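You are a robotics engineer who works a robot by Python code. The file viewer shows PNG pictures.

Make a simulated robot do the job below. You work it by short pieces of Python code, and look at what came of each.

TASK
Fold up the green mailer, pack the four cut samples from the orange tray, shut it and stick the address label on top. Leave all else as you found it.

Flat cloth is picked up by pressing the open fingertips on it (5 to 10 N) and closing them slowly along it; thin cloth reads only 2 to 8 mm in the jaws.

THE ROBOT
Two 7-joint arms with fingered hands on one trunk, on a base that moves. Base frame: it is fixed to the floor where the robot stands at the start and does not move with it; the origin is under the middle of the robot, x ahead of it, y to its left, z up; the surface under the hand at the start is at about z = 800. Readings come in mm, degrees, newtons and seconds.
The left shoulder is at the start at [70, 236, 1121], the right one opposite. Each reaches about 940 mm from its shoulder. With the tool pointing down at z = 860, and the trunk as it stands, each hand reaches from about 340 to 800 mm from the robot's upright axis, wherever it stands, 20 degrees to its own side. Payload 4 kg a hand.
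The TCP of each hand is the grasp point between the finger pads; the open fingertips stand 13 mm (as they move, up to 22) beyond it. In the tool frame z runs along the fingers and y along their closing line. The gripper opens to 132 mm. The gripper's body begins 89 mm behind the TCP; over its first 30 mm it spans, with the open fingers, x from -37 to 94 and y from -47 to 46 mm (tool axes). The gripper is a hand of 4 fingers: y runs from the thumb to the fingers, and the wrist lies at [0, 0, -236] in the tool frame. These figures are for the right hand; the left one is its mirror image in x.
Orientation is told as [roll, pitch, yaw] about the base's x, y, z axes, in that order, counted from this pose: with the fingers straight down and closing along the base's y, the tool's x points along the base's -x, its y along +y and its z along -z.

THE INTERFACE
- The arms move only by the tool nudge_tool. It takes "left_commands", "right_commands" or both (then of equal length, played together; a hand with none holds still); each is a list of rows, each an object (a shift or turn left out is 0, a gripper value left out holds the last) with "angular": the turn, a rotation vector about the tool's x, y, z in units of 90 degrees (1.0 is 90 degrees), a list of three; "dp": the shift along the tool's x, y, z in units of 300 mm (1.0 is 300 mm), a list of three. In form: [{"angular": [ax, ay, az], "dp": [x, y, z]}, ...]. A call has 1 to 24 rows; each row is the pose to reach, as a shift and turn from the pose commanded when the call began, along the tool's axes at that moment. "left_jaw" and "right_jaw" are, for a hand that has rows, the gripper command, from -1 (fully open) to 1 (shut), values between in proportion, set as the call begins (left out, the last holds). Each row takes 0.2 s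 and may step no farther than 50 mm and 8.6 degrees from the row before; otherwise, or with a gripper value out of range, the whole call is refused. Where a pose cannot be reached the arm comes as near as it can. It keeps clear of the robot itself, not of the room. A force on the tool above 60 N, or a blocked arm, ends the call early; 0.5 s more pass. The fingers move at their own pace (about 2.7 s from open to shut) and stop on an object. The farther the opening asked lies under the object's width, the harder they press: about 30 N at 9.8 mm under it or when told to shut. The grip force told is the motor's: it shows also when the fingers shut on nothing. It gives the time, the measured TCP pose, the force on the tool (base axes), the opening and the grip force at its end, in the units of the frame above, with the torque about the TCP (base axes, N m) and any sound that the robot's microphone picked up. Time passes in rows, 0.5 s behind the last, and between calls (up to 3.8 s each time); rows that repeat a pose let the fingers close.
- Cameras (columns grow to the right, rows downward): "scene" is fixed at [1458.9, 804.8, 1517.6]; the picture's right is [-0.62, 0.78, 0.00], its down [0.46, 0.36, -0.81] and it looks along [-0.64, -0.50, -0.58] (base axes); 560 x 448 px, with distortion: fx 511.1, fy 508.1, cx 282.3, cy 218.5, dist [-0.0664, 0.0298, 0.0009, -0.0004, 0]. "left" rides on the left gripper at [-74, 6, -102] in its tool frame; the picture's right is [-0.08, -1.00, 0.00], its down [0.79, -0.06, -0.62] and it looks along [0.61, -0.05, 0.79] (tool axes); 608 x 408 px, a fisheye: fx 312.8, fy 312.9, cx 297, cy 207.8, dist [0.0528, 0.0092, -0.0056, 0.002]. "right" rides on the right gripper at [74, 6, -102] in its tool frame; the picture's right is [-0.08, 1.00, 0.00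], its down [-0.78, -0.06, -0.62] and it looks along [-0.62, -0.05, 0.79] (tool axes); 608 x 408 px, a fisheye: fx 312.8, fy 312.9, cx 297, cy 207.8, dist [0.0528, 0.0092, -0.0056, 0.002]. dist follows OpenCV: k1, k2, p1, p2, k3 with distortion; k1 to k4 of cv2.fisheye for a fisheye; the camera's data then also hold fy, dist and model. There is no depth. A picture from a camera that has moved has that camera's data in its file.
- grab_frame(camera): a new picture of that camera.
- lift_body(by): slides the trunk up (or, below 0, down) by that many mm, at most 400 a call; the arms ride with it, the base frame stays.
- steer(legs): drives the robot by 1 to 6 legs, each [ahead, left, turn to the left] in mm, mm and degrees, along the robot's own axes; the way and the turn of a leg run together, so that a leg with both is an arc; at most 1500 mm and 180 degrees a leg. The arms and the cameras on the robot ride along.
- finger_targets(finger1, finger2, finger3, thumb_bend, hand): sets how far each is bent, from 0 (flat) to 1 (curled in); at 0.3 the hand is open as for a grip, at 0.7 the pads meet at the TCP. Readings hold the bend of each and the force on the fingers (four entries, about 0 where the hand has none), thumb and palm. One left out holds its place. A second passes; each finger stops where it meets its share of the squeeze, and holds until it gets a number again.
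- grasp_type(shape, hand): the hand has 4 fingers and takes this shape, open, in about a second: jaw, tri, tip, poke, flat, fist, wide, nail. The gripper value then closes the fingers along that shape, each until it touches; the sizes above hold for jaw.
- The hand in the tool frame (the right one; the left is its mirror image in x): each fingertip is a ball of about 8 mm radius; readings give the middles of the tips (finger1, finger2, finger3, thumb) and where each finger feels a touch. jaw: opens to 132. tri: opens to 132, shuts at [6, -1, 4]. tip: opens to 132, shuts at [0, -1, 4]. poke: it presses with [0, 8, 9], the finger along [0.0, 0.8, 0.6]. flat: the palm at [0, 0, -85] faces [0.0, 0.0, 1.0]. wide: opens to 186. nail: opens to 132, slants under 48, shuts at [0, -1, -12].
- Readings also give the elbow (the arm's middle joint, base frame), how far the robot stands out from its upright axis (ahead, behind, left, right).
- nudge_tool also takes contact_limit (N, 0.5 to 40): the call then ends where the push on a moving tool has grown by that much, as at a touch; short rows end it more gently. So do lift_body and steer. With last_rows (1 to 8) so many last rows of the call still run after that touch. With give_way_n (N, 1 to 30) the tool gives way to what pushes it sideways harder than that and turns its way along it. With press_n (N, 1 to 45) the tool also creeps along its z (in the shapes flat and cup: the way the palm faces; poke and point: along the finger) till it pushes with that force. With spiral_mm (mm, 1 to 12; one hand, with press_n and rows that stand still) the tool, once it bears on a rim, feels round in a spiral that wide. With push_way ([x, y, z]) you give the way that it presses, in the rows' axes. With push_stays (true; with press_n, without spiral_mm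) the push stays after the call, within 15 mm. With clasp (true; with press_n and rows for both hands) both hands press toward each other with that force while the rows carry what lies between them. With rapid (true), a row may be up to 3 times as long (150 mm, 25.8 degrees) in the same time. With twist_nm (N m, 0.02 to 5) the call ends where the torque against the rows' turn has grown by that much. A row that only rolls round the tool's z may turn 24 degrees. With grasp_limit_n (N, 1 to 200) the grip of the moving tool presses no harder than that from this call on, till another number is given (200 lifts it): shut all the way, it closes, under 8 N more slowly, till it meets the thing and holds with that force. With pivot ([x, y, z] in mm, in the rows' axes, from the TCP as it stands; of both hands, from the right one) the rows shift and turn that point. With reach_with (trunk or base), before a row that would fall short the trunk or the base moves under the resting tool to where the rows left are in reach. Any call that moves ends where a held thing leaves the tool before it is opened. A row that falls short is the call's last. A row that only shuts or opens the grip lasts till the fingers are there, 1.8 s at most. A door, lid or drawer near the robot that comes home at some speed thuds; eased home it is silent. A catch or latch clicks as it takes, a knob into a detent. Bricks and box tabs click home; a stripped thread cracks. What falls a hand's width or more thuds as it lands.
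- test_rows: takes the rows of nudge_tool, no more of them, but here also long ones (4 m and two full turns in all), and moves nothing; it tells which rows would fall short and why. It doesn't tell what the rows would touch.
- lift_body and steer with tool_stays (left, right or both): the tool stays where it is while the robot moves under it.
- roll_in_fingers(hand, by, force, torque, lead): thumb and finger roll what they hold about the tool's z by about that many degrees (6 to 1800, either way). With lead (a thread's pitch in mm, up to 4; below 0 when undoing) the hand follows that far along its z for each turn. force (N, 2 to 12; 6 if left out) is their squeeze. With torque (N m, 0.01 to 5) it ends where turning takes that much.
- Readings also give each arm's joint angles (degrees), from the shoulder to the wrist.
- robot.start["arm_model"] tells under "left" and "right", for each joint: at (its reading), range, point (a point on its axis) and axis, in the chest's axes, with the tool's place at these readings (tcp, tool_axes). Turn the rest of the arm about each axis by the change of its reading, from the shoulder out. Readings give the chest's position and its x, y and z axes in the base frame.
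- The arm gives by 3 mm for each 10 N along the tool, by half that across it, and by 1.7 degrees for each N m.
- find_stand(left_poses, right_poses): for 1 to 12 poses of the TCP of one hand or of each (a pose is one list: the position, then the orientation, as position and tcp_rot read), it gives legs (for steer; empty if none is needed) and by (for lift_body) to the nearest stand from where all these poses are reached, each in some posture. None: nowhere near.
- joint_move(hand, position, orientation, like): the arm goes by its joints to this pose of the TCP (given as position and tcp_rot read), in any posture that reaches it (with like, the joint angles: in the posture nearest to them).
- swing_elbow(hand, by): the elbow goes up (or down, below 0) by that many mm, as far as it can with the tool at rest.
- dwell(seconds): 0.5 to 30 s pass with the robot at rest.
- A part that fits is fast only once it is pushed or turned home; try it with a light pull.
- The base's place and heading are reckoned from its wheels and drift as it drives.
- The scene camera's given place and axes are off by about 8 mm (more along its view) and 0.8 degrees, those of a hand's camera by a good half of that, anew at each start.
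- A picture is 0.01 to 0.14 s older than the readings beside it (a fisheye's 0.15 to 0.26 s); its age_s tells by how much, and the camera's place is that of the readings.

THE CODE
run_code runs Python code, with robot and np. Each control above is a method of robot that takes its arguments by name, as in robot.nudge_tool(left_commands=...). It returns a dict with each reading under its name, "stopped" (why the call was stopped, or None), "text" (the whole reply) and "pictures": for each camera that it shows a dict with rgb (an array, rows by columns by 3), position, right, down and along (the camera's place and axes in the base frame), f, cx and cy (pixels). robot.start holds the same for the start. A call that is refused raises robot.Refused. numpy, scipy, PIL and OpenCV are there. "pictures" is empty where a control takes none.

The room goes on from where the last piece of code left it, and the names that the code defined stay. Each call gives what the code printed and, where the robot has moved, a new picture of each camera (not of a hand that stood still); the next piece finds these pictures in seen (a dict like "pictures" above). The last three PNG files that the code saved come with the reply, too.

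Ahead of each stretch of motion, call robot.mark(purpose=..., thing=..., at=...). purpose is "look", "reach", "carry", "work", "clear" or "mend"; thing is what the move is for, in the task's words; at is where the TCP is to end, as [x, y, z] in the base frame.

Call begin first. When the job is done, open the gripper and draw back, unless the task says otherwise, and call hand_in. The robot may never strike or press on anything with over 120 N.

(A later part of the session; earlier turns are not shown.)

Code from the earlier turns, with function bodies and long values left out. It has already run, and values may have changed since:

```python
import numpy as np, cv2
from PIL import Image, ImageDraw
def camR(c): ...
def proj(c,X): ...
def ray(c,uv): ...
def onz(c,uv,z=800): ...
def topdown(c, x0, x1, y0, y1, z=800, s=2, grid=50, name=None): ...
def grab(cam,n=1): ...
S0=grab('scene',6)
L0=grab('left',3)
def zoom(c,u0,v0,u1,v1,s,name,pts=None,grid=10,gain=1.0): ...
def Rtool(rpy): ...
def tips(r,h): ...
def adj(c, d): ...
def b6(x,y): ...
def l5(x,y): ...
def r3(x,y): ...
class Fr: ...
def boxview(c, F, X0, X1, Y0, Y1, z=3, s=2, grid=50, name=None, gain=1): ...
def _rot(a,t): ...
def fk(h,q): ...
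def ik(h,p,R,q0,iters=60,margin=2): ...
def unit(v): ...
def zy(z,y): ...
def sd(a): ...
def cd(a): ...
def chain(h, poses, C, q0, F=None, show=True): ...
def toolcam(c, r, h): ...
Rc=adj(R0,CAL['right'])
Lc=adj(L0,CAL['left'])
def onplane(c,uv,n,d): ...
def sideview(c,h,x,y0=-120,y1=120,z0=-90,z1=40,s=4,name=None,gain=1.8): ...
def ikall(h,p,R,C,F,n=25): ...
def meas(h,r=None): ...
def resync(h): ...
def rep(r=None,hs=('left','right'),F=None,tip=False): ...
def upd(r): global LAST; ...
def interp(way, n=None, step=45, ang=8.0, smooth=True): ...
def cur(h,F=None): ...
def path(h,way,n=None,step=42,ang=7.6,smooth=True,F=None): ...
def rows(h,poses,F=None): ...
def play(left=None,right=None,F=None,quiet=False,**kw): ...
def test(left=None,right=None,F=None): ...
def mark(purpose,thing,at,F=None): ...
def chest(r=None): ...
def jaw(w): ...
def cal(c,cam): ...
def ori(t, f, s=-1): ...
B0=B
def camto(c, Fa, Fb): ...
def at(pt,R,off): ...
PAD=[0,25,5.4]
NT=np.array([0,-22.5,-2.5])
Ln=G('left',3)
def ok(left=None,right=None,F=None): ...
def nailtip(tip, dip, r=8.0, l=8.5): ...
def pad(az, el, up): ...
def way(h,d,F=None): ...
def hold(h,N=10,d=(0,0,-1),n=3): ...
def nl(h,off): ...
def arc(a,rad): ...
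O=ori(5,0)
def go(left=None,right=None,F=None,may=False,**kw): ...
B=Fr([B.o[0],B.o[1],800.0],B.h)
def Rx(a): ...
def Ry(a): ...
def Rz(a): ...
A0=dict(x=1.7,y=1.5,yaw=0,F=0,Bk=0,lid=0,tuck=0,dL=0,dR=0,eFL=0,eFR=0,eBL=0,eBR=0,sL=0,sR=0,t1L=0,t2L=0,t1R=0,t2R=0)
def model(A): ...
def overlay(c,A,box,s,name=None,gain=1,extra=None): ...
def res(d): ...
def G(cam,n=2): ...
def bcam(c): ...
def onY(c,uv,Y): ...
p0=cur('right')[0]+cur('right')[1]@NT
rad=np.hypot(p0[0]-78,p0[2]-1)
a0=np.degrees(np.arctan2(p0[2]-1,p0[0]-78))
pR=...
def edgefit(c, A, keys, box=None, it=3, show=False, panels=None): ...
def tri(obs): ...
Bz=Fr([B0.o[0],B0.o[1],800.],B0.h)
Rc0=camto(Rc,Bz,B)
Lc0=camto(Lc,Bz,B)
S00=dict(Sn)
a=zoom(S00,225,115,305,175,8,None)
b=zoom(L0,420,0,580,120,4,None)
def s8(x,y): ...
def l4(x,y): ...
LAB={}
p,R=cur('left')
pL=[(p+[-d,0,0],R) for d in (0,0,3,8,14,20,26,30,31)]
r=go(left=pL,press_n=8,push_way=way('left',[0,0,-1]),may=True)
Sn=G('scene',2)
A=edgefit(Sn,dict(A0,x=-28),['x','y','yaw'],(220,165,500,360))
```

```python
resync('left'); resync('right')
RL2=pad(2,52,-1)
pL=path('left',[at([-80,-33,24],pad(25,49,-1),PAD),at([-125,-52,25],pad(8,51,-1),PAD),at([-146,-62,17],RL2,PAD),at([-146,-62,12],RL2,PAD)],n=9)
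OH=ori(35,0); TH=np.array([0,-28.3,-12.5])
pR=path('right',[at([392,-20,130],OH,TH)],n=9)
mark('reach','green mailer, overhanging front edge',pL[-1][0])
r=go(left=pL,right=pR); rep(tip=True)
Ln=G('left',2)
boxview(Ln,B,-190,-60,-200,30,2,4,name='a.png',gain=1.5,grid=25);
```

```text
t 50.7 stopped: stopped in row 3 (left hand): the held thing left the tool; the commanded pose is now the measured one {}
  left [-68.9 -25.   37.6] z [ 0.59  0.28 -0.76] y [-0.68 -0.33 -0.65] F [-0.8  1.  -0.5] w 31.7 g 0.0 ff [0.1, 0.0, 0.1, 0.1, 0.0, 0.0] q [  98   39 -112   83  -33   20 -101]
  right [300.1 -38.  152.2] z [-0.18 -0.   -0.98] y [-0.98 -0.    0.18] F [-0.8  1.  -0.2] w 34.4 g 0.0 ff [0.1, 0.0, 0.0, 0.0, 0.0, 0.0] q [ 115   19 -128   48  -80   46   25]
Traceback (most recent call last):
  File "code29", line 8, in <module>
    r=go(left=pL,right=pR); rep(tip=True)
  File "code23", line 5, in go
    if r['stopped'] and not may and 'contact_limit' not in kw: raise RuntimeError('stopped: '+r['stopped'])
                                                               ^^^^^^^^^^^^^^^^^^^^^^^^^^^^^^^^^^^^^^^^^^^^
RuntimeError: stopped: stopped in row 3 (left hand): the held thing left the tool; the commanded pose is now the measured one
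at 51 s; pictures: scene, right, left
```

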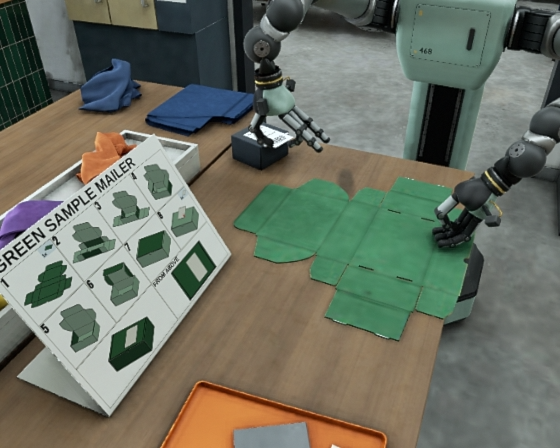

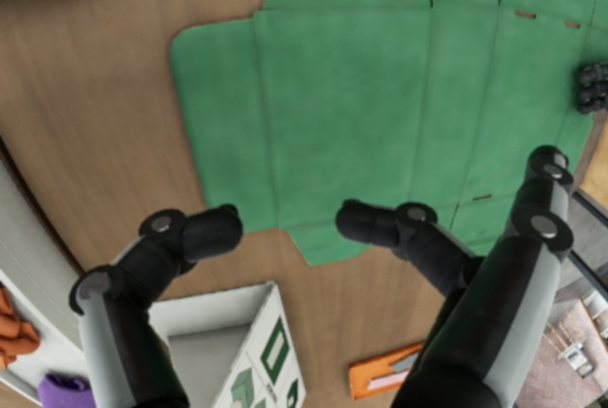

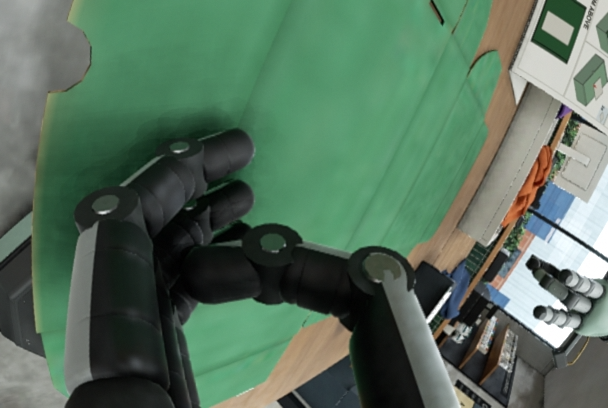

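```python
import re
def go(left=None,right=None,F=None,may=False,cont=True,**kw):
    if not ok(left,right,F): raise RuntimeError('not in reach')
    r=play(left,right,F,**kw)
    if r['stopped'] and cont and 'held thing left' in r['stopped']:
        k=int(re.search(r'row (\d+)',r['stopped']).group(1)) if re.search(r'row (\d+)',r['stopped']) else 99
        def rest(h,v):
            if not v: return None
            k0=min(max(k-2,0),len(v)-1); p,R=cur(h,F)
            return v[k0:]
        kw2={a:b for a,b in kw.items() if not a.endswith('_jaw')}
        return go(rest('left',left),rest('right',right),F,may,False,**kw2)
    if r['stopped'] and not may and 'contact_limit' not in kw: raise RuntimeError('stopped: '+r['stopped'])
    return r
pL=path('left',[at([-125,-52,25],pad(8,51,-1),PAD),at([-146,-62,18],RL2,PAD),at([-146,-62,13],RL2,PAD)],n=8)
pR=path('right',[at([392,-20,130],OH,TH)],n=8)
r=go(left=pL,right=pR); rep(tip=True)
Ln=G('left',2)
boxview(Ln,B,-190,-60,-200,30,2,4,name='a.png',gain=1.5,grid=25);
```

```text
t 53.4 stopped: None {}
  left [-129.6  -62.    34.2] z [ 0.61  0.03 -0.79] y [-0.79 -0.02 -0.61] F [ 0.3 -0.3 -0.2] w 32.5 g 0.0 ff [0.0, 0.0, 0.1, 0.0, 0.1, 0.0] q [ 104   38 -123   74  -38   43 -126]
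  right [361.6 -21.  136.5] z [-0.57 -0.   -0.82] y [-0.82  0.    0.57] F [-0.1 -0.3  0.4] w 34.4 g 0.0 ff [0.0, 0.1, 0.0, 0.1, 0.1, 0.1] q [ 108   24 -144   32  -58   82   24]
t 53.4 stopped: None {}
  left [-129.6  -62.    34.2] z [ 0.61  0.03 -0.79] y [-0.79 -0.02 -0.61] F [ 0.3 -0.3 -0.2] w 32.5 g 0.0 ff [0.0, 0.0, 0.1, 0.0, 0.1, 0.0] q [ 104   38 -123   74  -38   43 -126]
     tips [[-147.2, -39.2, 15.1], [-145.9, -61.9, 14.1], [-144.6, -84.8, 14.5], [-172.9, -63.8, 46.3]]
  right [361.6 -21.  136.5] z [-0.57 -0.   -0.82] y [-0.82  0.    0.57] F [-0.1 -0.3  0.4] w 34.4 g 0.0 ff [0.0, 0.1, 0.0, 0.1, 0.1, 0.1] q [ 108   24 -144   32  -58   82   24]
     tips [[284.5, -43.9, 204.0], [346.9, -20.4, 160.3], [284.7, 2.4, 204.5], [390.9, -21.0, 131.5]]
at 53 s; pictures: scene, right, left, a.png
```

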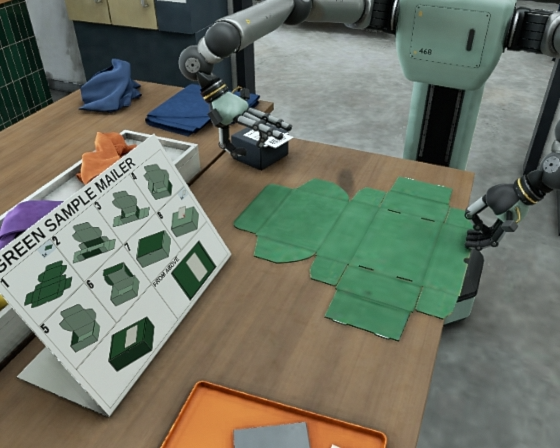

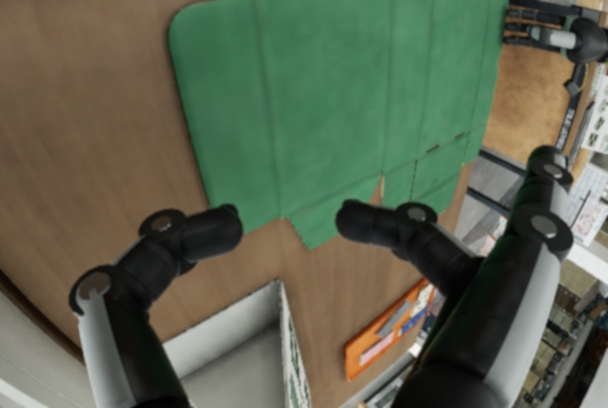

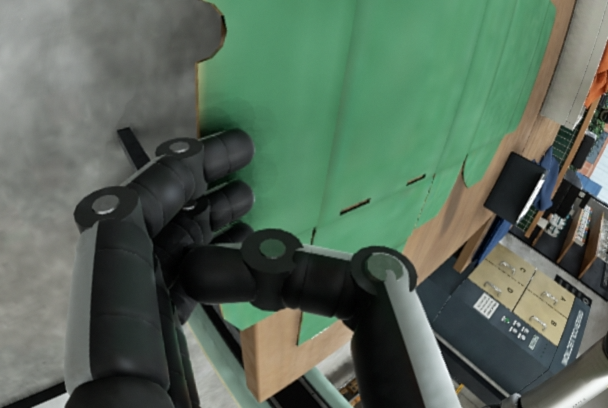

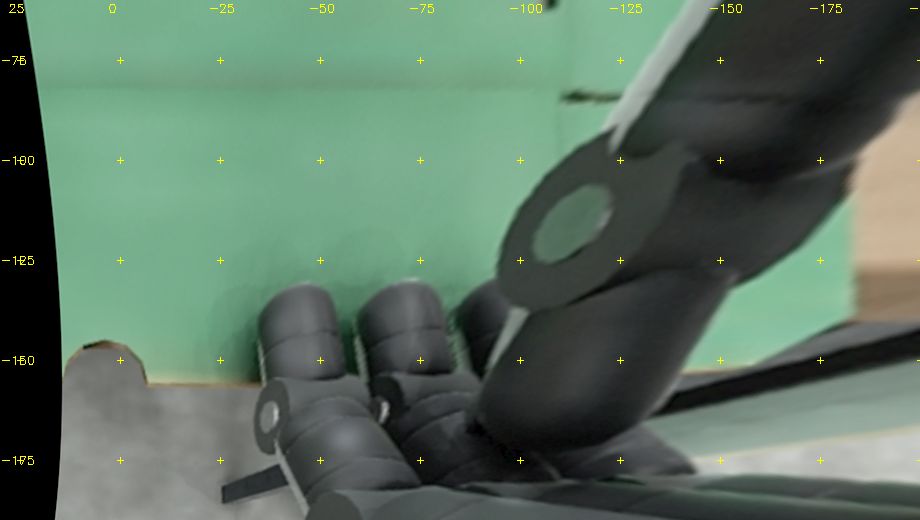

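```python
RL2=pad(4,52,-1)
pL=[at([x,-62,z],RL2,PAD) for x,z in ((-148.5,12),(-149.5,10),(-149.5,8),(-149.5,6),(-149.5,4),(-149.5,2),(-149.5,0.5),(-149.5,0.5),(-149.5,0.5))]
mark('work','tip the green mailer over the table edge',pL[-1][0])
r=go(left=pL); rep(tip=True,hs=['left']); print(np.array(r['left_mean force'])@B.R)
Sn=G('scene',2)
overlay(Sn,A,(215,130,515,360),3,'a.png');
```

```text
t 55.4 stopped: None {}
  left [-132.9  -60.7   27. ] z [ 0.61  0.05 -0.79] y [-0.79 -0.05 -0.61] F [-1.5 -1.9 10. ] w 32.8 g 5.5 ff [4.0, 3.5, 2.9, 0.0, 0.1, 0.0] q [ 103   39 -122   74  -37   42 -125]
t 55.4 stopped: None {}
  left [-132.9  -60.7   27. ] z [ 0.61  0.05 -0.79] y [-0.79 -0.05 -0.61] F [-1.5 -1.9 10. ] w 32.8 g 5.5 ff [4.0, 3.5, 2.9, 0.0, 0.1, 0.0] q [ 103   39 -122   74  -37   42 -125]
     tips [[-148.6, -39.4, 8.0], [-149.1, -61.2, 8.1], [-147.7, -84.3, 8.5], [-176.1, -63.8, 39.0]]
[-0.4 -2.3 10.6]
at 55 s; pictures: scene, left, a.png
```

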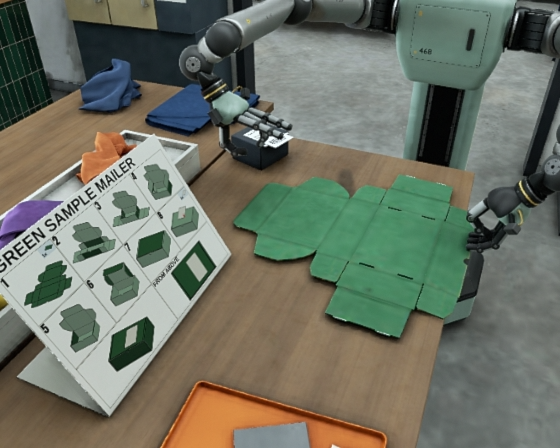

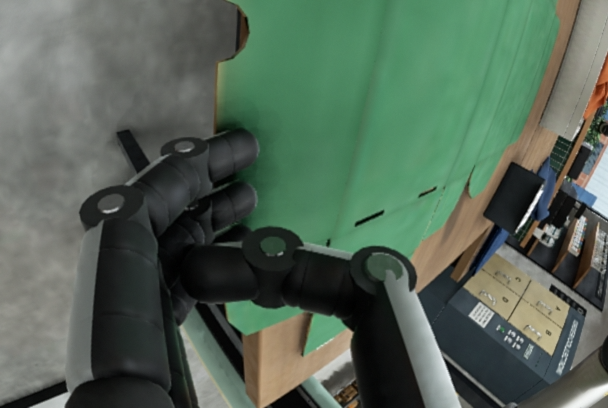

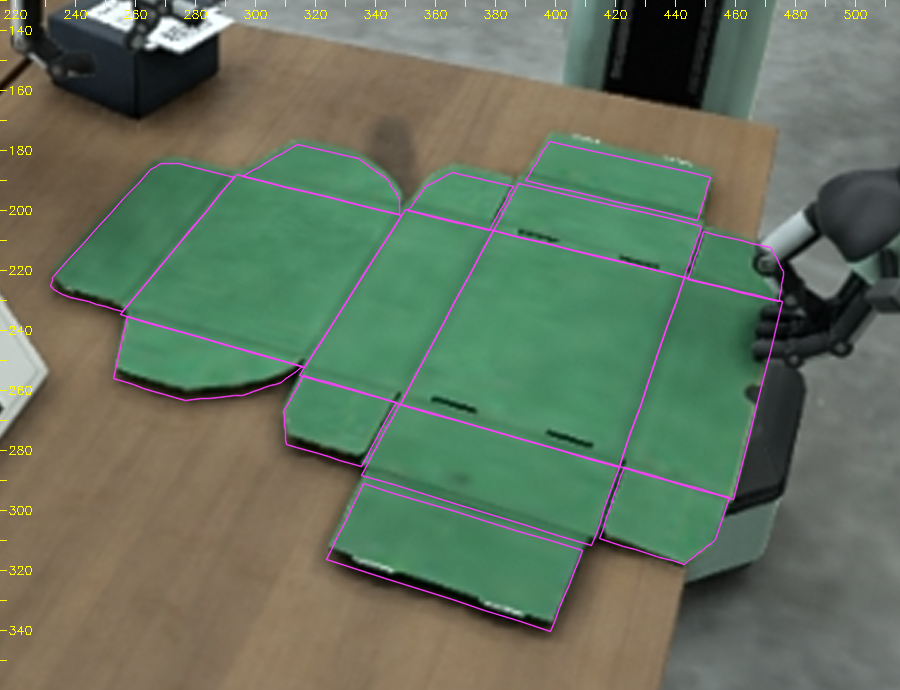

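```python
p,R=cur('left'); print(p,B.l(meas('left')[0]))
pL=[(p+[0,0,-d],R) for d in (1,2,3,3,3)]
r=go(left=pL); rep(tip=True,hs=['left']); print(np.array(r['left_mean force'])@B.R)
Sn=G('scene',2); Rn=G('right',2)
a=zoom(Sn,215,130,515,360,2.5,None)
b=zoom(Rn,100,0,500,360,1.597,None)
Image.fromarray(np.hstack([a[:574],b[:574]])).save('a.png')
```

```text
[-131.8  -60.4   24.4] [-132.9  -60.7   27. ]
t 56.8 stopped: None {}
  left [-133.1  -60.2   25.6] z [ 0.61  0.05 -0.79] y [-0.79 -0.04 -0.61] F [-1.9 -1.9 14.6] w 31.7 g 6.9 ff [5.0, 4.9, 4.4, 0.1, 0.1, 0.1] q [ 102   39 -122   74  -37   42 -125]
t 56.8 stopped: None {}
  left [-133.1  -60.2   25.6] z [ 0.61  0.05 -0.79] y [-0.79 -0.04 -0.61] F [-1.9 -1.9 14.6] w 31.7 g 6.9 ff [5.0, 4.9, 4.4, 0.1, 0.1, 0.1] q [ 102   39 -122   74  -37   42 -125]
     tips [[-151.9, -38.5, 6.1], [-149.4, -60.7, 6.7], [-145.3, -83.9, 6.8], [-176.4, -63.1, 37.7]]
[-3.4 -2.6 13.1]
at 57 s; pictures: scene, a.png
```

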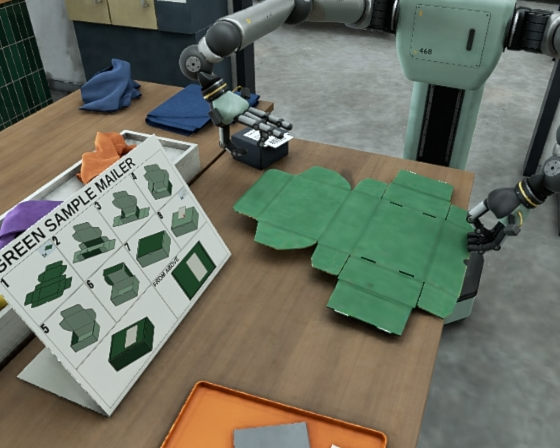

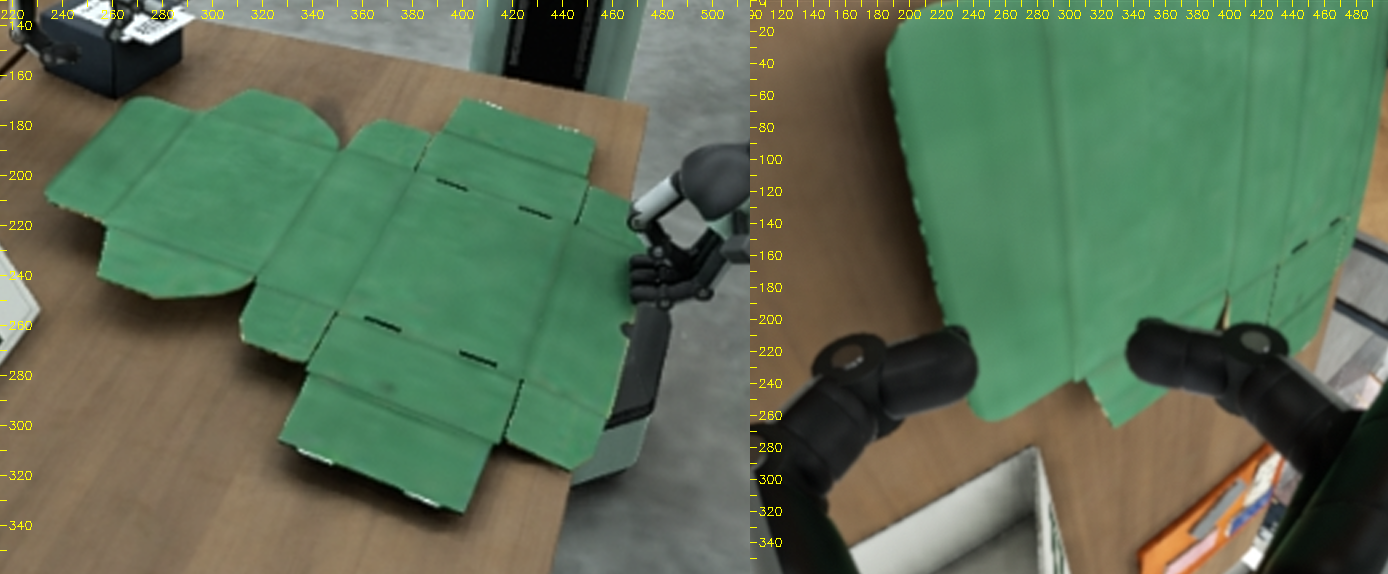

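```python
def line2(c1,uv1,c2,uv2,axis,vals):
    out=[]; N=[];d=[]
    for c,uv in ((c1,uv1),(c2,uv2)):
        cb=bcam(c); v=ray(cb,uv); n=unit(np.cross(v[0],v[-1])); N.append(n); d.append(n@cb['position'])
    for x in vals:
        e=np.zeros(3); e[axis]=1; out.append(np.linalg.solve(np.array(N+[e]),np.array(d+[x])))
    return np.array(out)
def za(x,y): return (215+x/2.5,130+y/2.5)
def zb(x,y): return (100+(x-750)/1.597,y/1.597)
print(line2(Sn,[za(50,186),za(125,102)],Rn,[zb(889,90),zb(945,320)],1,[-60,-20,60]))
print(onY(Sn,za(106,223),104.5),onY(Sn,za(256,281),112),onY(Sn,za(337,312),118))
```

```text
[[365.7 -60.   45.5]
 [365.3 -20.   44.7]
 [364.4  60.   43.1]]
[291.1 104.5  44.2] [147.5 112.   32.1] [ 74.1 118.   28.2]
at 57 s; pictures: none, as the robot has not moved
```

```python
TH=np.array([0,-33.5,-12.0])
pR=path('right',[at([388,-20,70],OH,TH),at([386,-20,27],OH,TH)],n=6)
mark('reach','green mailer, under the lid end',pR[-1][0])
r=go(right=pR,right_jaw=jaw(46)); rep(tip=True,hs=['right']); print(r['right_fingertips'])
Sn=G('scene',2); Rn=G('right',2)
a=zoom(Sn,200,130,340,270,4,None)
b=zoom(Rn,120,110,440,334,2.5,None,gain=1.5)
Image.fromarray(np.hstack([a[:560],b[:560]])).save('a.png')
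```

```text
t 58.5 stopped: None {}
  right [352.7 -21.5  35.5] z [-0.57 -0.   -0.82] y [-0.82  0.    0.57] F [-0.6  0.1  0.7] w 43.8 g 0.1 ff [0.0, 0.1, 0.1, 0.1, 0.0, 0.0] q [  97   25 -135   30  -56   73   22]
t 58.5 stopped: None {}
  right [352.7 -21.5  35.5] z [-0.57 -0.   -0.82] y [-0.82  0.    0.57] F [-0.6  0.1  0.7] w 43.8 g 0.1 ff [0.0, 0.1, 0.1, 0.1, 0.0, 0.0] q [  97   25 -135   30  -56   73   22]
     tips [[275.6, -44.4, 103.0], [333.2, -21.3, 62.6], [275.7, 1.9, 103.5], [386.4, -21.2, 27.8]]
[[23.0, 101.8, -11.6], [-0.1, 31.4, -11.2], [-23.3, 102.0, -12.1], [-0.3, -32.1, -12.9]]
at 58 s; pictures: scene, right, left, a.png
```

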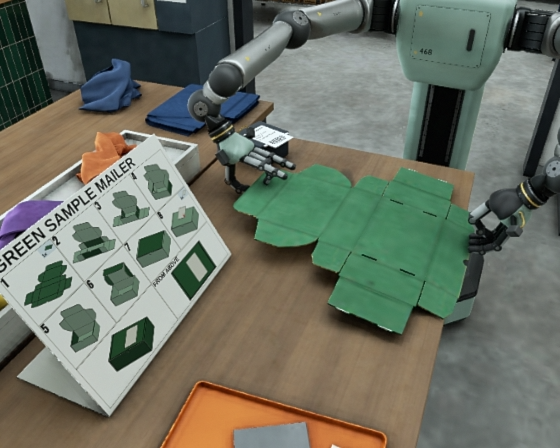

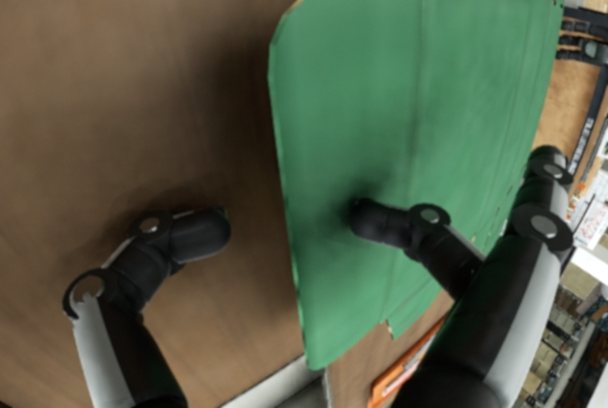

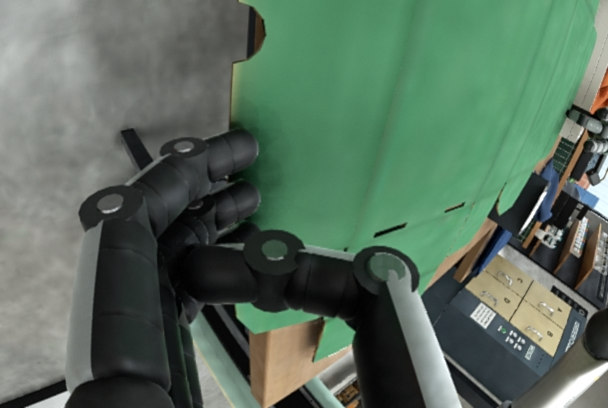

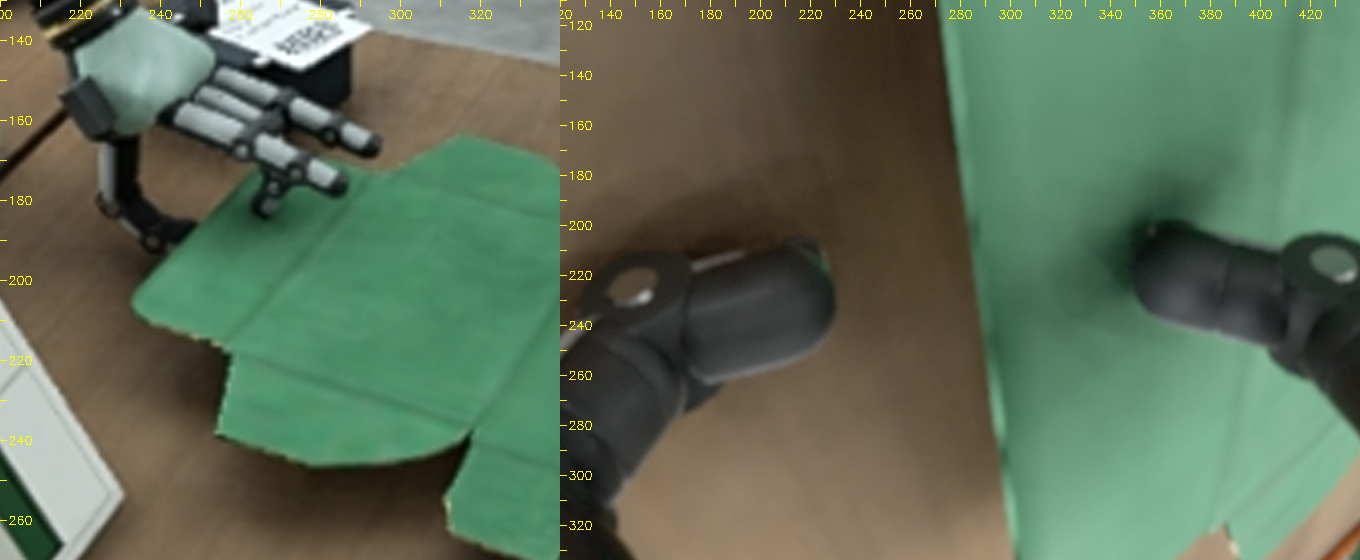

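```python
TH=np.array([0,-32.1,-12.9])
pR=[at([x,-20,z],OH,TH) for x,z in ((378,27),(366,27),(355,28),(349,31),(348,37))]
mark('reach','green mailer, under the lid end',pR[-1][0])
r=go(right=pR); rep(tip=True,hs=['right'])
Rn=G('right',1); Image.fromarray(Rn['rgb']).save('a.png')
```

```text
t 60.6 stopped: None {}
  right [313.8 -21.9  45.2] z [-0.57 -0.   -0.82] y [-0.82  0.    0.57] F [-0.5  0.3  0.5] w 43.8 g 0.0 ff [0.0, 0.1, 0.1, 0.0, 0.0, 0.1] q [  98   26 -126   35  -62   64   21]
t 60.6 stopped: None {}
  right [313.8 -21.9  45.2] z [-0.57 -0.   -0.82] y [-0.82  0.    0.57] F [-0.5  0.3  0.5] w 43.8 g 0.0 ff [0.0, 0.1, 0.1, 0.0, 0.0, 0.1] q [  98   26 -126   35  -62   64   21]
     tips [[236.7, -44.8, 112.7], [294.3, -21.7, 72.3], [236.8, 1.5, 113.2], [347.5, -21.6, 37.5]]
at 61 s; pictures: scene, right, a.png
```

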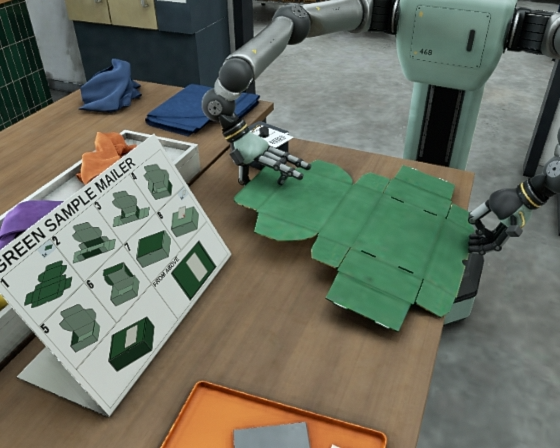

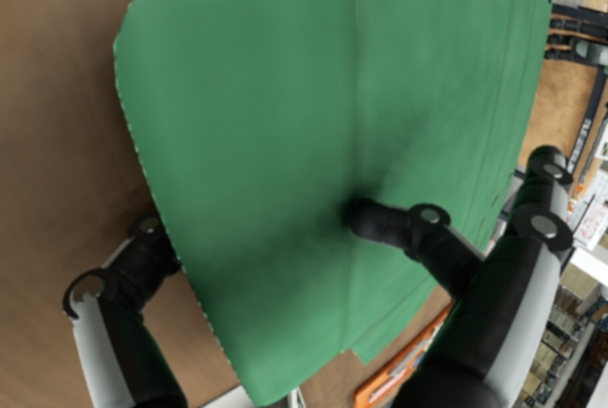

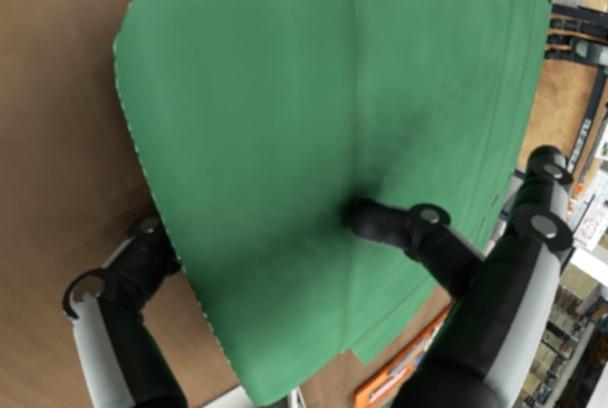

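```python
resync('left')
RL=pad(12,48,-1)
pL=path('left',[at([-149,-61,20],RL2,PAD),at([-110,-52,38],pad(7,50,-1),PAD),at([-35,-35,36],RL,PAD),at([-26,-33,22],RL,PAD),at([-25,-33,13],RL,PAD)],n=11)
mark('reach','green mailer, base panel',pL[-1][0])
r=go(left=pL)
mark('work','hold the green mailer down',at([-25,-33,9],RL,PAD)[0])
r=hold('left',18,n=4); rep(tip=True)
Sn=G('scene',2)
A=edgefit(Sn,dict(A0,x=-2,Bk=6,lid=4,tuck=1),['x','y','yaw','Bk','lid'],(220,150,500,360))
overlay(Sn,A,(215,130,515,360),3,'a.png');
```

```text
t 61.7 stopped: stopped in row 4 (left hand): the held thing left the tool; the commanded pose is now the measured one {}
  left [-126.5  -60.8   42.3] z [ 0.62  0.05 -0.78] y [-0.78 -0.06 -0.63] F [ 0.4 -0.2  0.8] w 32.0 g 0.0 ff [0.0, 0.0, 0.0, 0.1, 0.1, 0.1] q [ 104   40 -121   76  -38   42 -123]
t 63.8 stopped: None {}
  left [-10.  -30.5  31.9] z [ 0.66  0.14 -0.74] y [-0.73 -0.15 -0.67] F [-0.9  0.   1.7] w 32.0 g 1.1 ff [0.0, 0.9, 0.6, 0.1, 0.1, 0.0] q [  96   31 -112   74  -33   30 -110]
t 64.9 stopped: None {}
  left [-10.5 -29.5  29.9] z [ 0.65  0.14 -0.74] y [-0.73 -0.15 -0.67] F [-3.9 -3.9 19.1] w 32.6 g 9.2 ff [5.1, 5.7, 6.2, 0.1, 0.0, 0.0] q [  96   30 -112   73  -33   30 -110]
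t 64.9 stopped: None {}
  left [-10.5 -29.5  29.9] z [ 0.65  0.14 -0.74] y [-0.73 -0.15 -0.67] F [-3.9 -3.9 19.1] w 32.6 g 9.2 ff [5.1, 5.7, 6.2, 0.1, 0.0, 0.0] q [  96   30 -112   73  -33   30 -110]
     tips [[-27.6, -9.0, 11.4], [-24.3, -32.3, 10.7], [-19.2, -54.7, 10.6], [-54.2, -38.2, 38.9]]
  right [315.  -21.9  45.9] z [-0.57 -0.   -0.82] y [-0.82  0.    0.57] F [ 1.9  0.5 -1. ] w 47.7 g 0.1 ff [0.0, 0.0, 0.1, 0.0, 0.5, 0.0] q [  98   26 -126   35  -62   65   21]
     tips [[238.0, -44.7, 113.6], [295.6, -21.7, 73.0], [238.1, 1.6, 114.0], [348.1, -22.0, 35.8]]
{'x': 4.2, 'y': 3.3, 'yaw': -0.2, 'Bk': 7.7, 'lid': 2.4} cost 2930
at 65 s; pictures: scene, right, left, a.png
```

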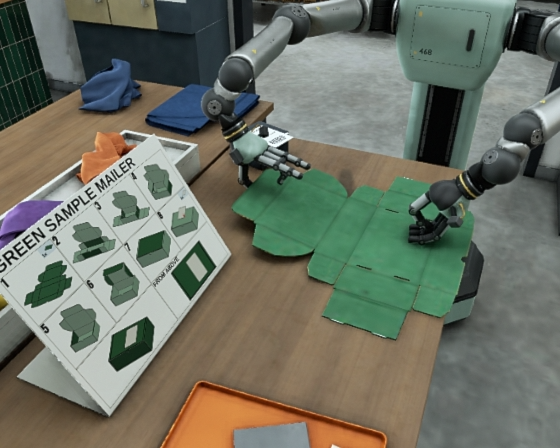

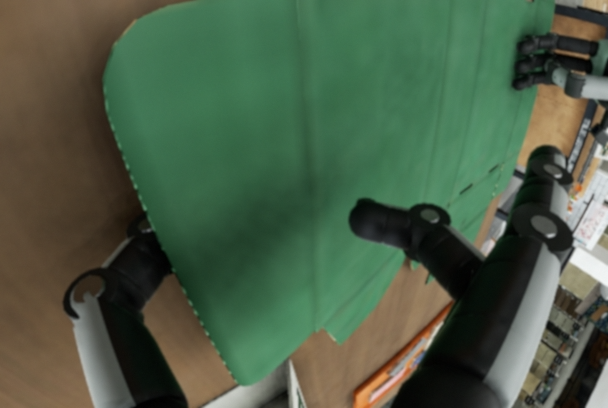

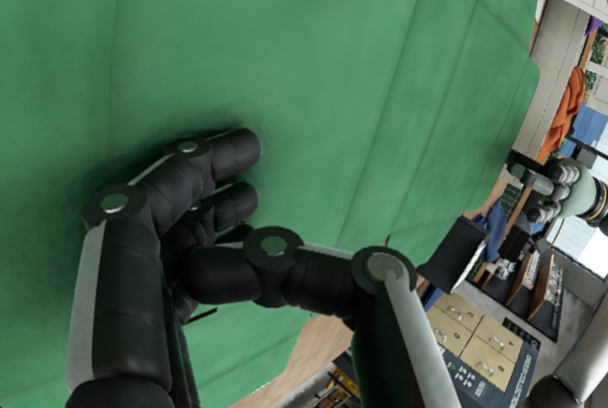

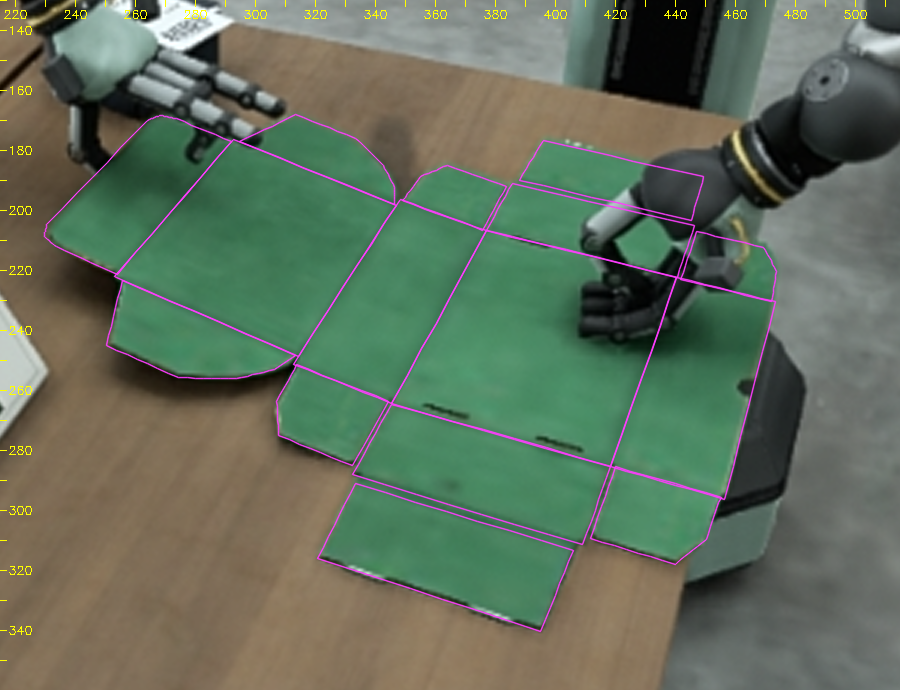

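```python
resync('right')
def lidarc(a,rad=274,t=30,f=0,Y=-20): return at([80+rad*cd(a),Y,1+rad*sd(a)],ori(t,f),TH)
pR=path('right',[lidarc(a,min(274,270.5+(a-7.5)*0.5),35-(a-7.5)*0.2,(a-7.5)*0.4) for a in (12,20,28,36,44)],n=10)
pR+=[pR[-1]]*2
mark('work','fold the back wall up',pR[-1][0])
r=go(right=pR); rep(tip=True); print(np.array(r['right_mean force'])@B.R,r.get('right_touch'))
Sn=G('scene',2)
A=edgefit(Sn,dict(A,Bk=38,lid=10,tuck=3),['x','Bk','lid','tuck'],(220,90,500,360))
overlay(Sn,A,(215,90,465,320),3.5,'a.png');
```

```text
t 68.5 stopped: None {}
  right [245.  -16.2 193.2] z [-0.45  0.25 -0.86] y [-0.88 -0.    0.47] F [ 1.  -0.2  0.1] w 47.7 g 0.2 ff [0.0, 0.0, 0.0, 0.0, 1.1, 0.0] q [110  38 -99  68 -70  28  41]
t 68.5 stopped: None {}
  left [-11.2 -30.3  27.8] z [ 0.65  0.14 -0.75] y [-0.73 -0.15 -0.66] F [-2.5 -2.4 16.2] w 31.5 g 9.2 ff [4.8, 10.6, 3.3, 0.0, 0.0, 0.0] q [  96   30 -112   73  -33   30 -110]
     tips [[-28.8, -10.0, 9.5], [-24.9, -32.6, 10.2], [-19.5, -55.2, 10.0], [-54.9, -38.9, 37.0]]
  right [245.  -16.2 193.2] z [-0.45  0.25 -0.86] y [-0.88 -0.    0.47] F [ 1.  -0.2  0.1] w 47.7 g 0.2 ff [0.0, 0.0, 0.0, 0.0, 1.1, 0.0] q [110  38 -99  68 -70  28  41]
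     tips [[157.6, -41.7, 245.6], [222.3, -19.0, 217.5], [163.0, 3.0, 256.3], [279.0, -18.9, 186.8]]
[ 0.8  0.2 -0.8] [None, None, None, [-0.6, -24.4, -13.5]]
{'x': 4.2, 'Bk': 37.4, 'lid': 10.3, 'tuck': 0.5} cost 4387
at 69 s; pictures: scene, right, a.png
```

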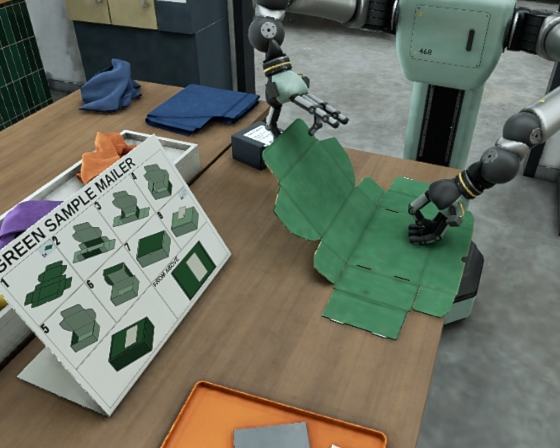

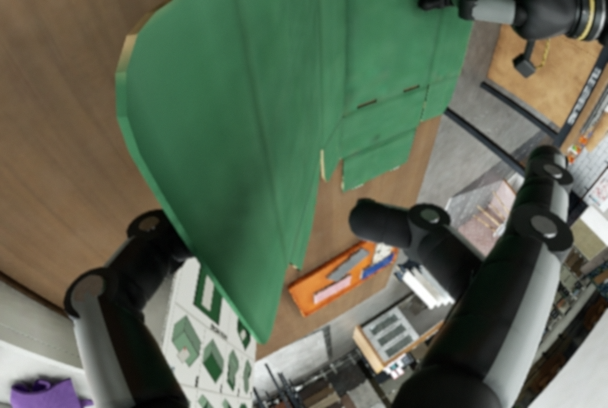

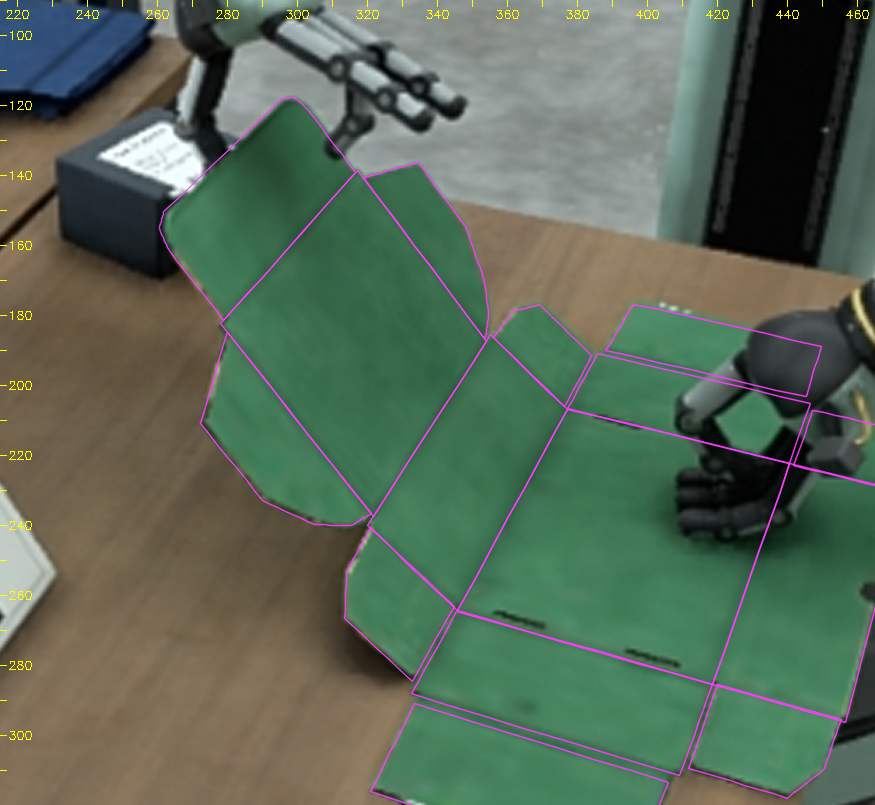

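```python
pR=path('right',[lidarc(a,274,28-(a-44)*0.2,15+(a-44)*0.4) for a in (52,60,68,76,84,92)],n=10)
pR+=[pR[-1]]*2
mark('work','fold the back wall up',pR[-1][0])
r=go(right=pR); rep(tip=True); print(np.array(r['right_mean force'])@B.R,r.get('right_touch'))
Sn=G('scene',2)
A=edgefit(Sn,dict(A,Bk=85,lid=12,tuck=1),['x','Bk','lid','tuck'],(260,90,500,360))
overlay(Sn,A,(265,70,485,320),3.2,'a.png');
```

```text
t 72.2 stopped: None {}
  right [ 37.5 -12.  276.2] z [-0.26  0.57 -0.78] y [-0.95  0.    0.31] F [1.  0.2 0.5] w 47.8 g 0.0 ff [0.1, 0.1, 0.0, 0.1, 0.8, 0.0] q [117  17 -95  79 -68   0  72]
t 72.2 stopped: None {}
  left [ -9.5 -29.3  28.6] z [ 0.65  0.14 -0.75] y [-0.73 -0.15 -0.66] F [ 0.1 -1.  16.9] w 34.0 g 9.8 ff [0.0, 14.4, 5.3, 0.0, 0.0, 0.1] q [  96   30 -112   73  -33   30 -110]
     tips [[-24.5, -8.7, 11.6], [-23.3, -31.7, 11.0], [-18.7, -54.7, 11.3], [-53.2, -38.1, 37.8]]
  right [ 37.5 -12.  276.2] z [-0.26  0.57 -0.78] y [-0.95  0.    0.31] F [1.  0.2 0.5] w 47.8 g 0.0 ff [0.1, 0.1, 0.0, 0.1, 0.8, 0.0] q [117  17 -95  79 -68   0  72]
     tips [[-60.4, -37.1, 304.8], [10.6, -18.1, 294.8], [-52.1, 0.9, 330.0], [71.4, -17.4, 274.4]]
[ 0.7 -0.6  0.2] [None, None, None, [5.8, -28.1, -1.2]]
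{'x': 3.3, 'Bk': 87.5, 'lid': 8.6, 'tuck': 1.8} cost 3795
at 72 s; pictures: scene, right, a.png
```

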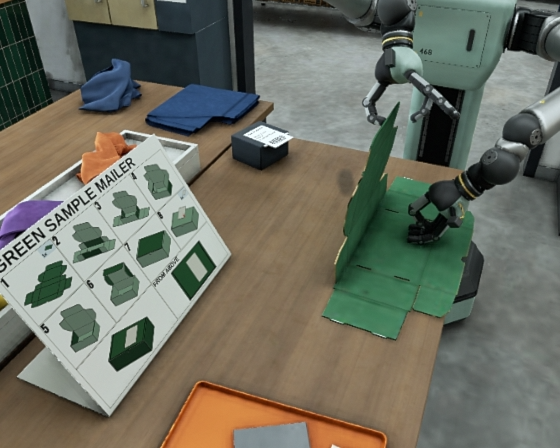

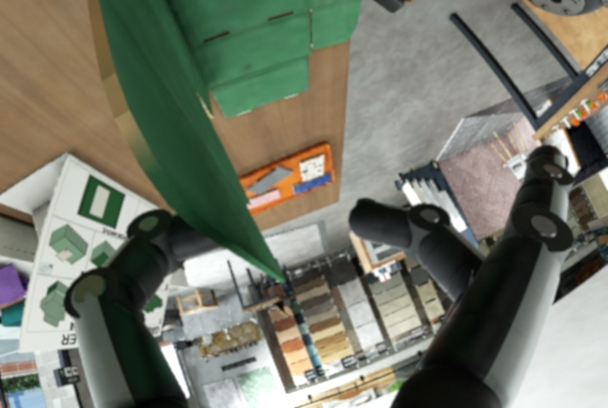

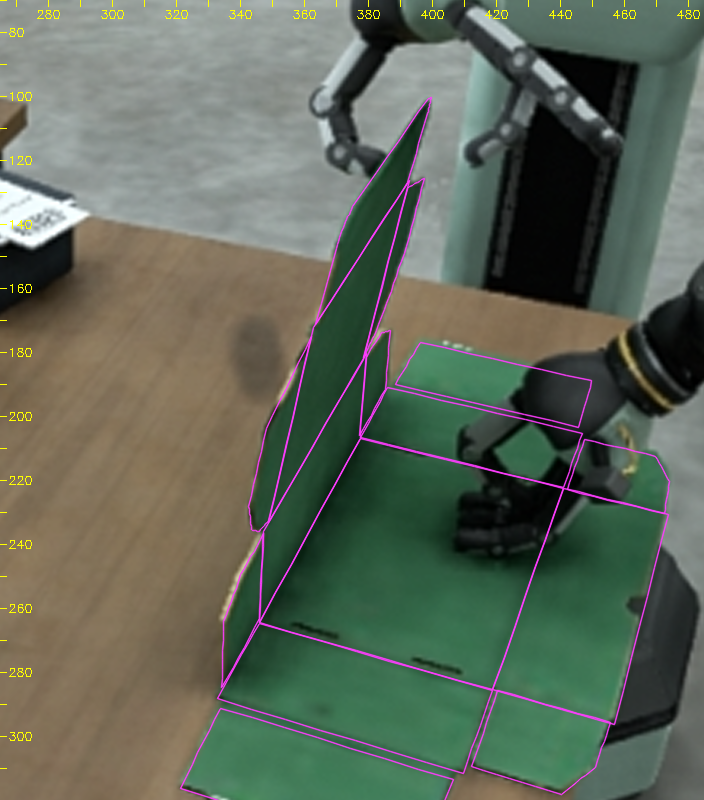

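```python
def la(a): return lidarc(a,274,18.4,34.2)
pR=[la(a) for a in (95,99,102.5,105,105.5,105.5)]
mark('work','fold the back wall up',pR[-1][0])
r=go(right=pR); print(np.array(r['right_mean force'])@B.R)
Sn=G('scene',2)
A=edgefit(Sn,dict(A,Bk=101,lid=9,tuck=1),['Bk','lid','tuck'],(300,90,500,360))
pR=[la(a) for a in (102,97,92,88,84,81)]
mark('clear','back wall',pR[-1][0])
r=go(right=pR)
Sn=G('scene',2)
A=edgefit(Sn,dict(A,Bk=88,lid=2,tuck=0),['Bk','lid','tuck'],(300,90,500,360))
overlay(Sn,A,(265,70,485,320),3.2,'a.png');
```

```text
t 74.4 stopped: None {}
  right [-27.6 -11.7 266.7] z [-0.26  0.57 -0.78] y [-0.95  0.    0.31] F [1.1 0.3 0.1] w 47.8 g 0.1 ff [0.0, 0.0, 0.1, 0.0, 0.7, 0.0] q [116   8 -94  72 -68  -1  74]
Traceback (most recent call last):
  File "code39", line 5, in <module>
    r=go(right=pR); print(np.array(r['right_mean force'])@B.R)
                                   ~^^^^^^^^^^^^^^^^^^^^
KeyError: 'right_mean force'
at 74 s; pictures: scene, right
```

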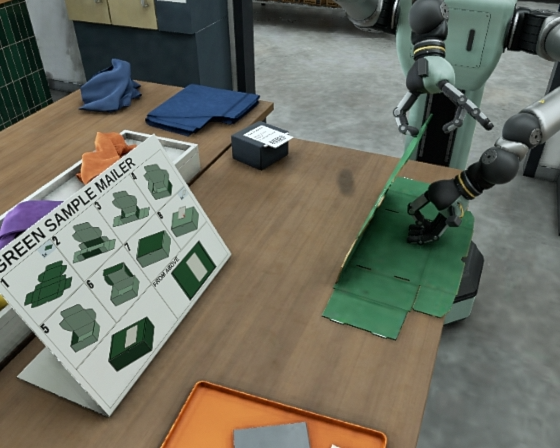

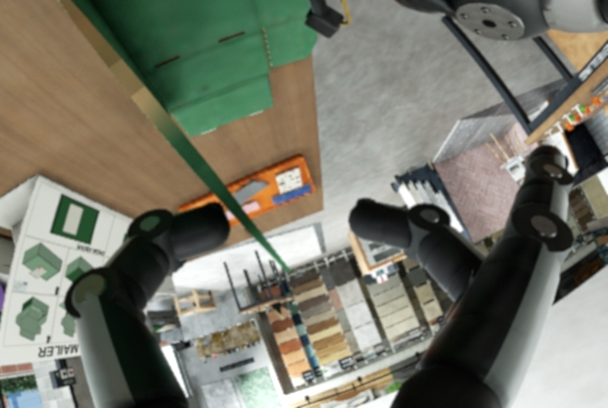

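```python
def mf(r,h): return np.array(r.get(h+'_mean force',r[h+'_wrist_force']))@B.R
Sn=G('scene',2); Rroom=G('right',4); Broom=B
A=edgefit(Sn,dict(A,Bk=101,lid=9,tuck=1),['Bk','lid','tuck'],(300,90,500,360))
pR=[la(a) for a in (102,97,92,88,84,81)]
mark('clear','back wall',pR[-1][0])
r=go(right=pR); print(r.get('right_touch'))
Sn=G('scene',2)
A=edgefit(Sn,dict(A,Bk=88,lid=2,tuck=0),['Bk','lid','tuck'],(300,90,500,360))
overlay(Sn,A,(265,70,485,320),3.2,'a.png');
```

```text
{'Bk': 101.0, 'lid': 6.2, 'tuck': 16.0} cost 3480
t 76.0 stopped: None {}
  right [ 87.5 -11.7 271.5] z [-0.26  0.56 -0.78] y [-0.95  0.    0.32] F [0.8 0.  0. ] w 47.7 g 0.1 ff [0.1, 0.0, 0.0, 0.1, 0.4, 0.0] q [116  24 -95  84 -68   0  68]
[None, None, None, [1.4, -24.4, -9.8]]
{'Bk': 79.7, 'lid': 3.7, 'tuck': 2.4} cost 3789
at 76 s; pictures: scene, right, a.png
```

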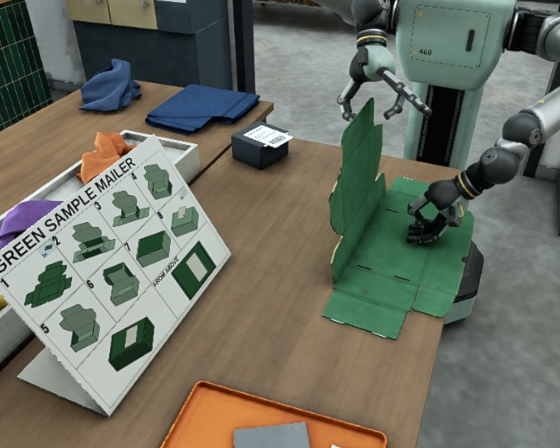

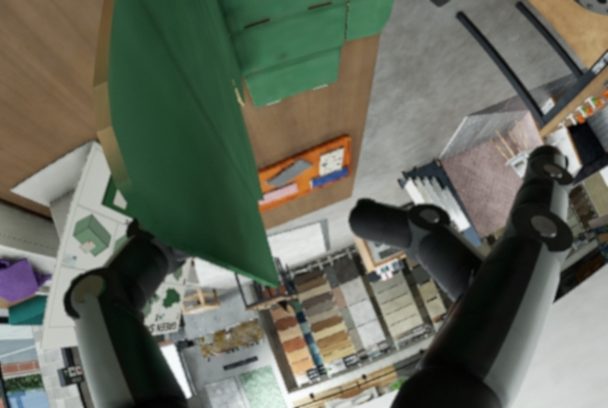

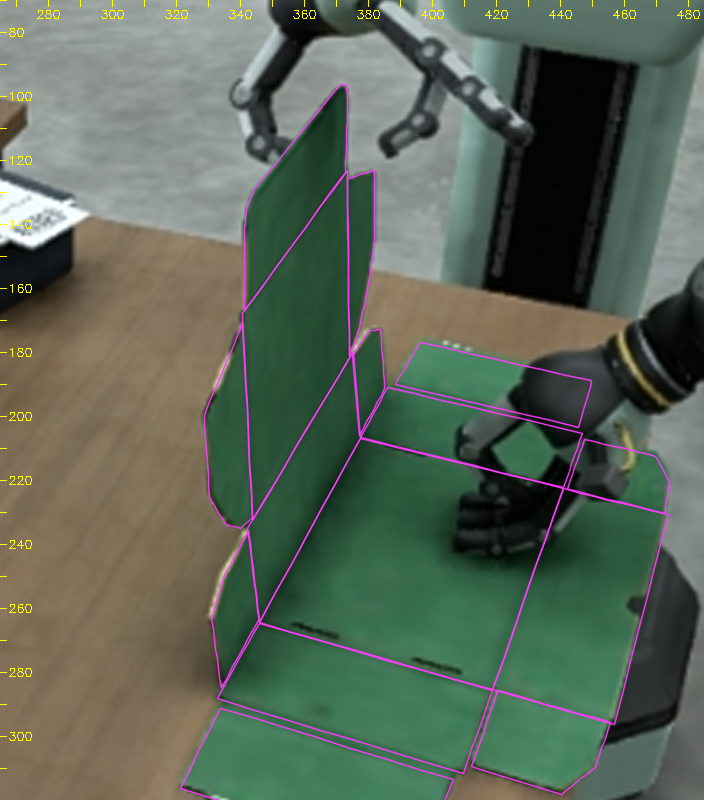

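```python
pR=[la(a) for a in (78,74,70,66,66,66)]
mark('clear','back wall',pR[-1][0])
r=go(right=pR); print(r.get('right_touch'),mf(r,'right'))
Sn=G('scene',2)
A=edgefit(Sn,dict(A,Bk=68,lid=2,tuck=0),['Bk','lid','tuck'],(270,90,500,360))
overlay(Sn,A,(265,70,485,320),2.5,'a.png');
```

```text
t 77.4 stopped: None {}
  right [156.7 -12.7 253.2] z [-0.26  0.56 -0.78] y [-0.95  0.    0.32] F [-0.1 -0.2  0.5] w 47.7 g 0.1 ff [0.0, 0.0, 0.1, 0.1, 0.3, 0.0] q [116  34 -96  89 -66   1  64]
[None, None, None, [-0.1, -23.7, -12.5]] [0.5 0.1 0.3]
{'Bk': 66.0, 'lid': 2.0, 'tuck': 2.1} cost 4066
at 77 s; pictures: scene, right, a.png
```

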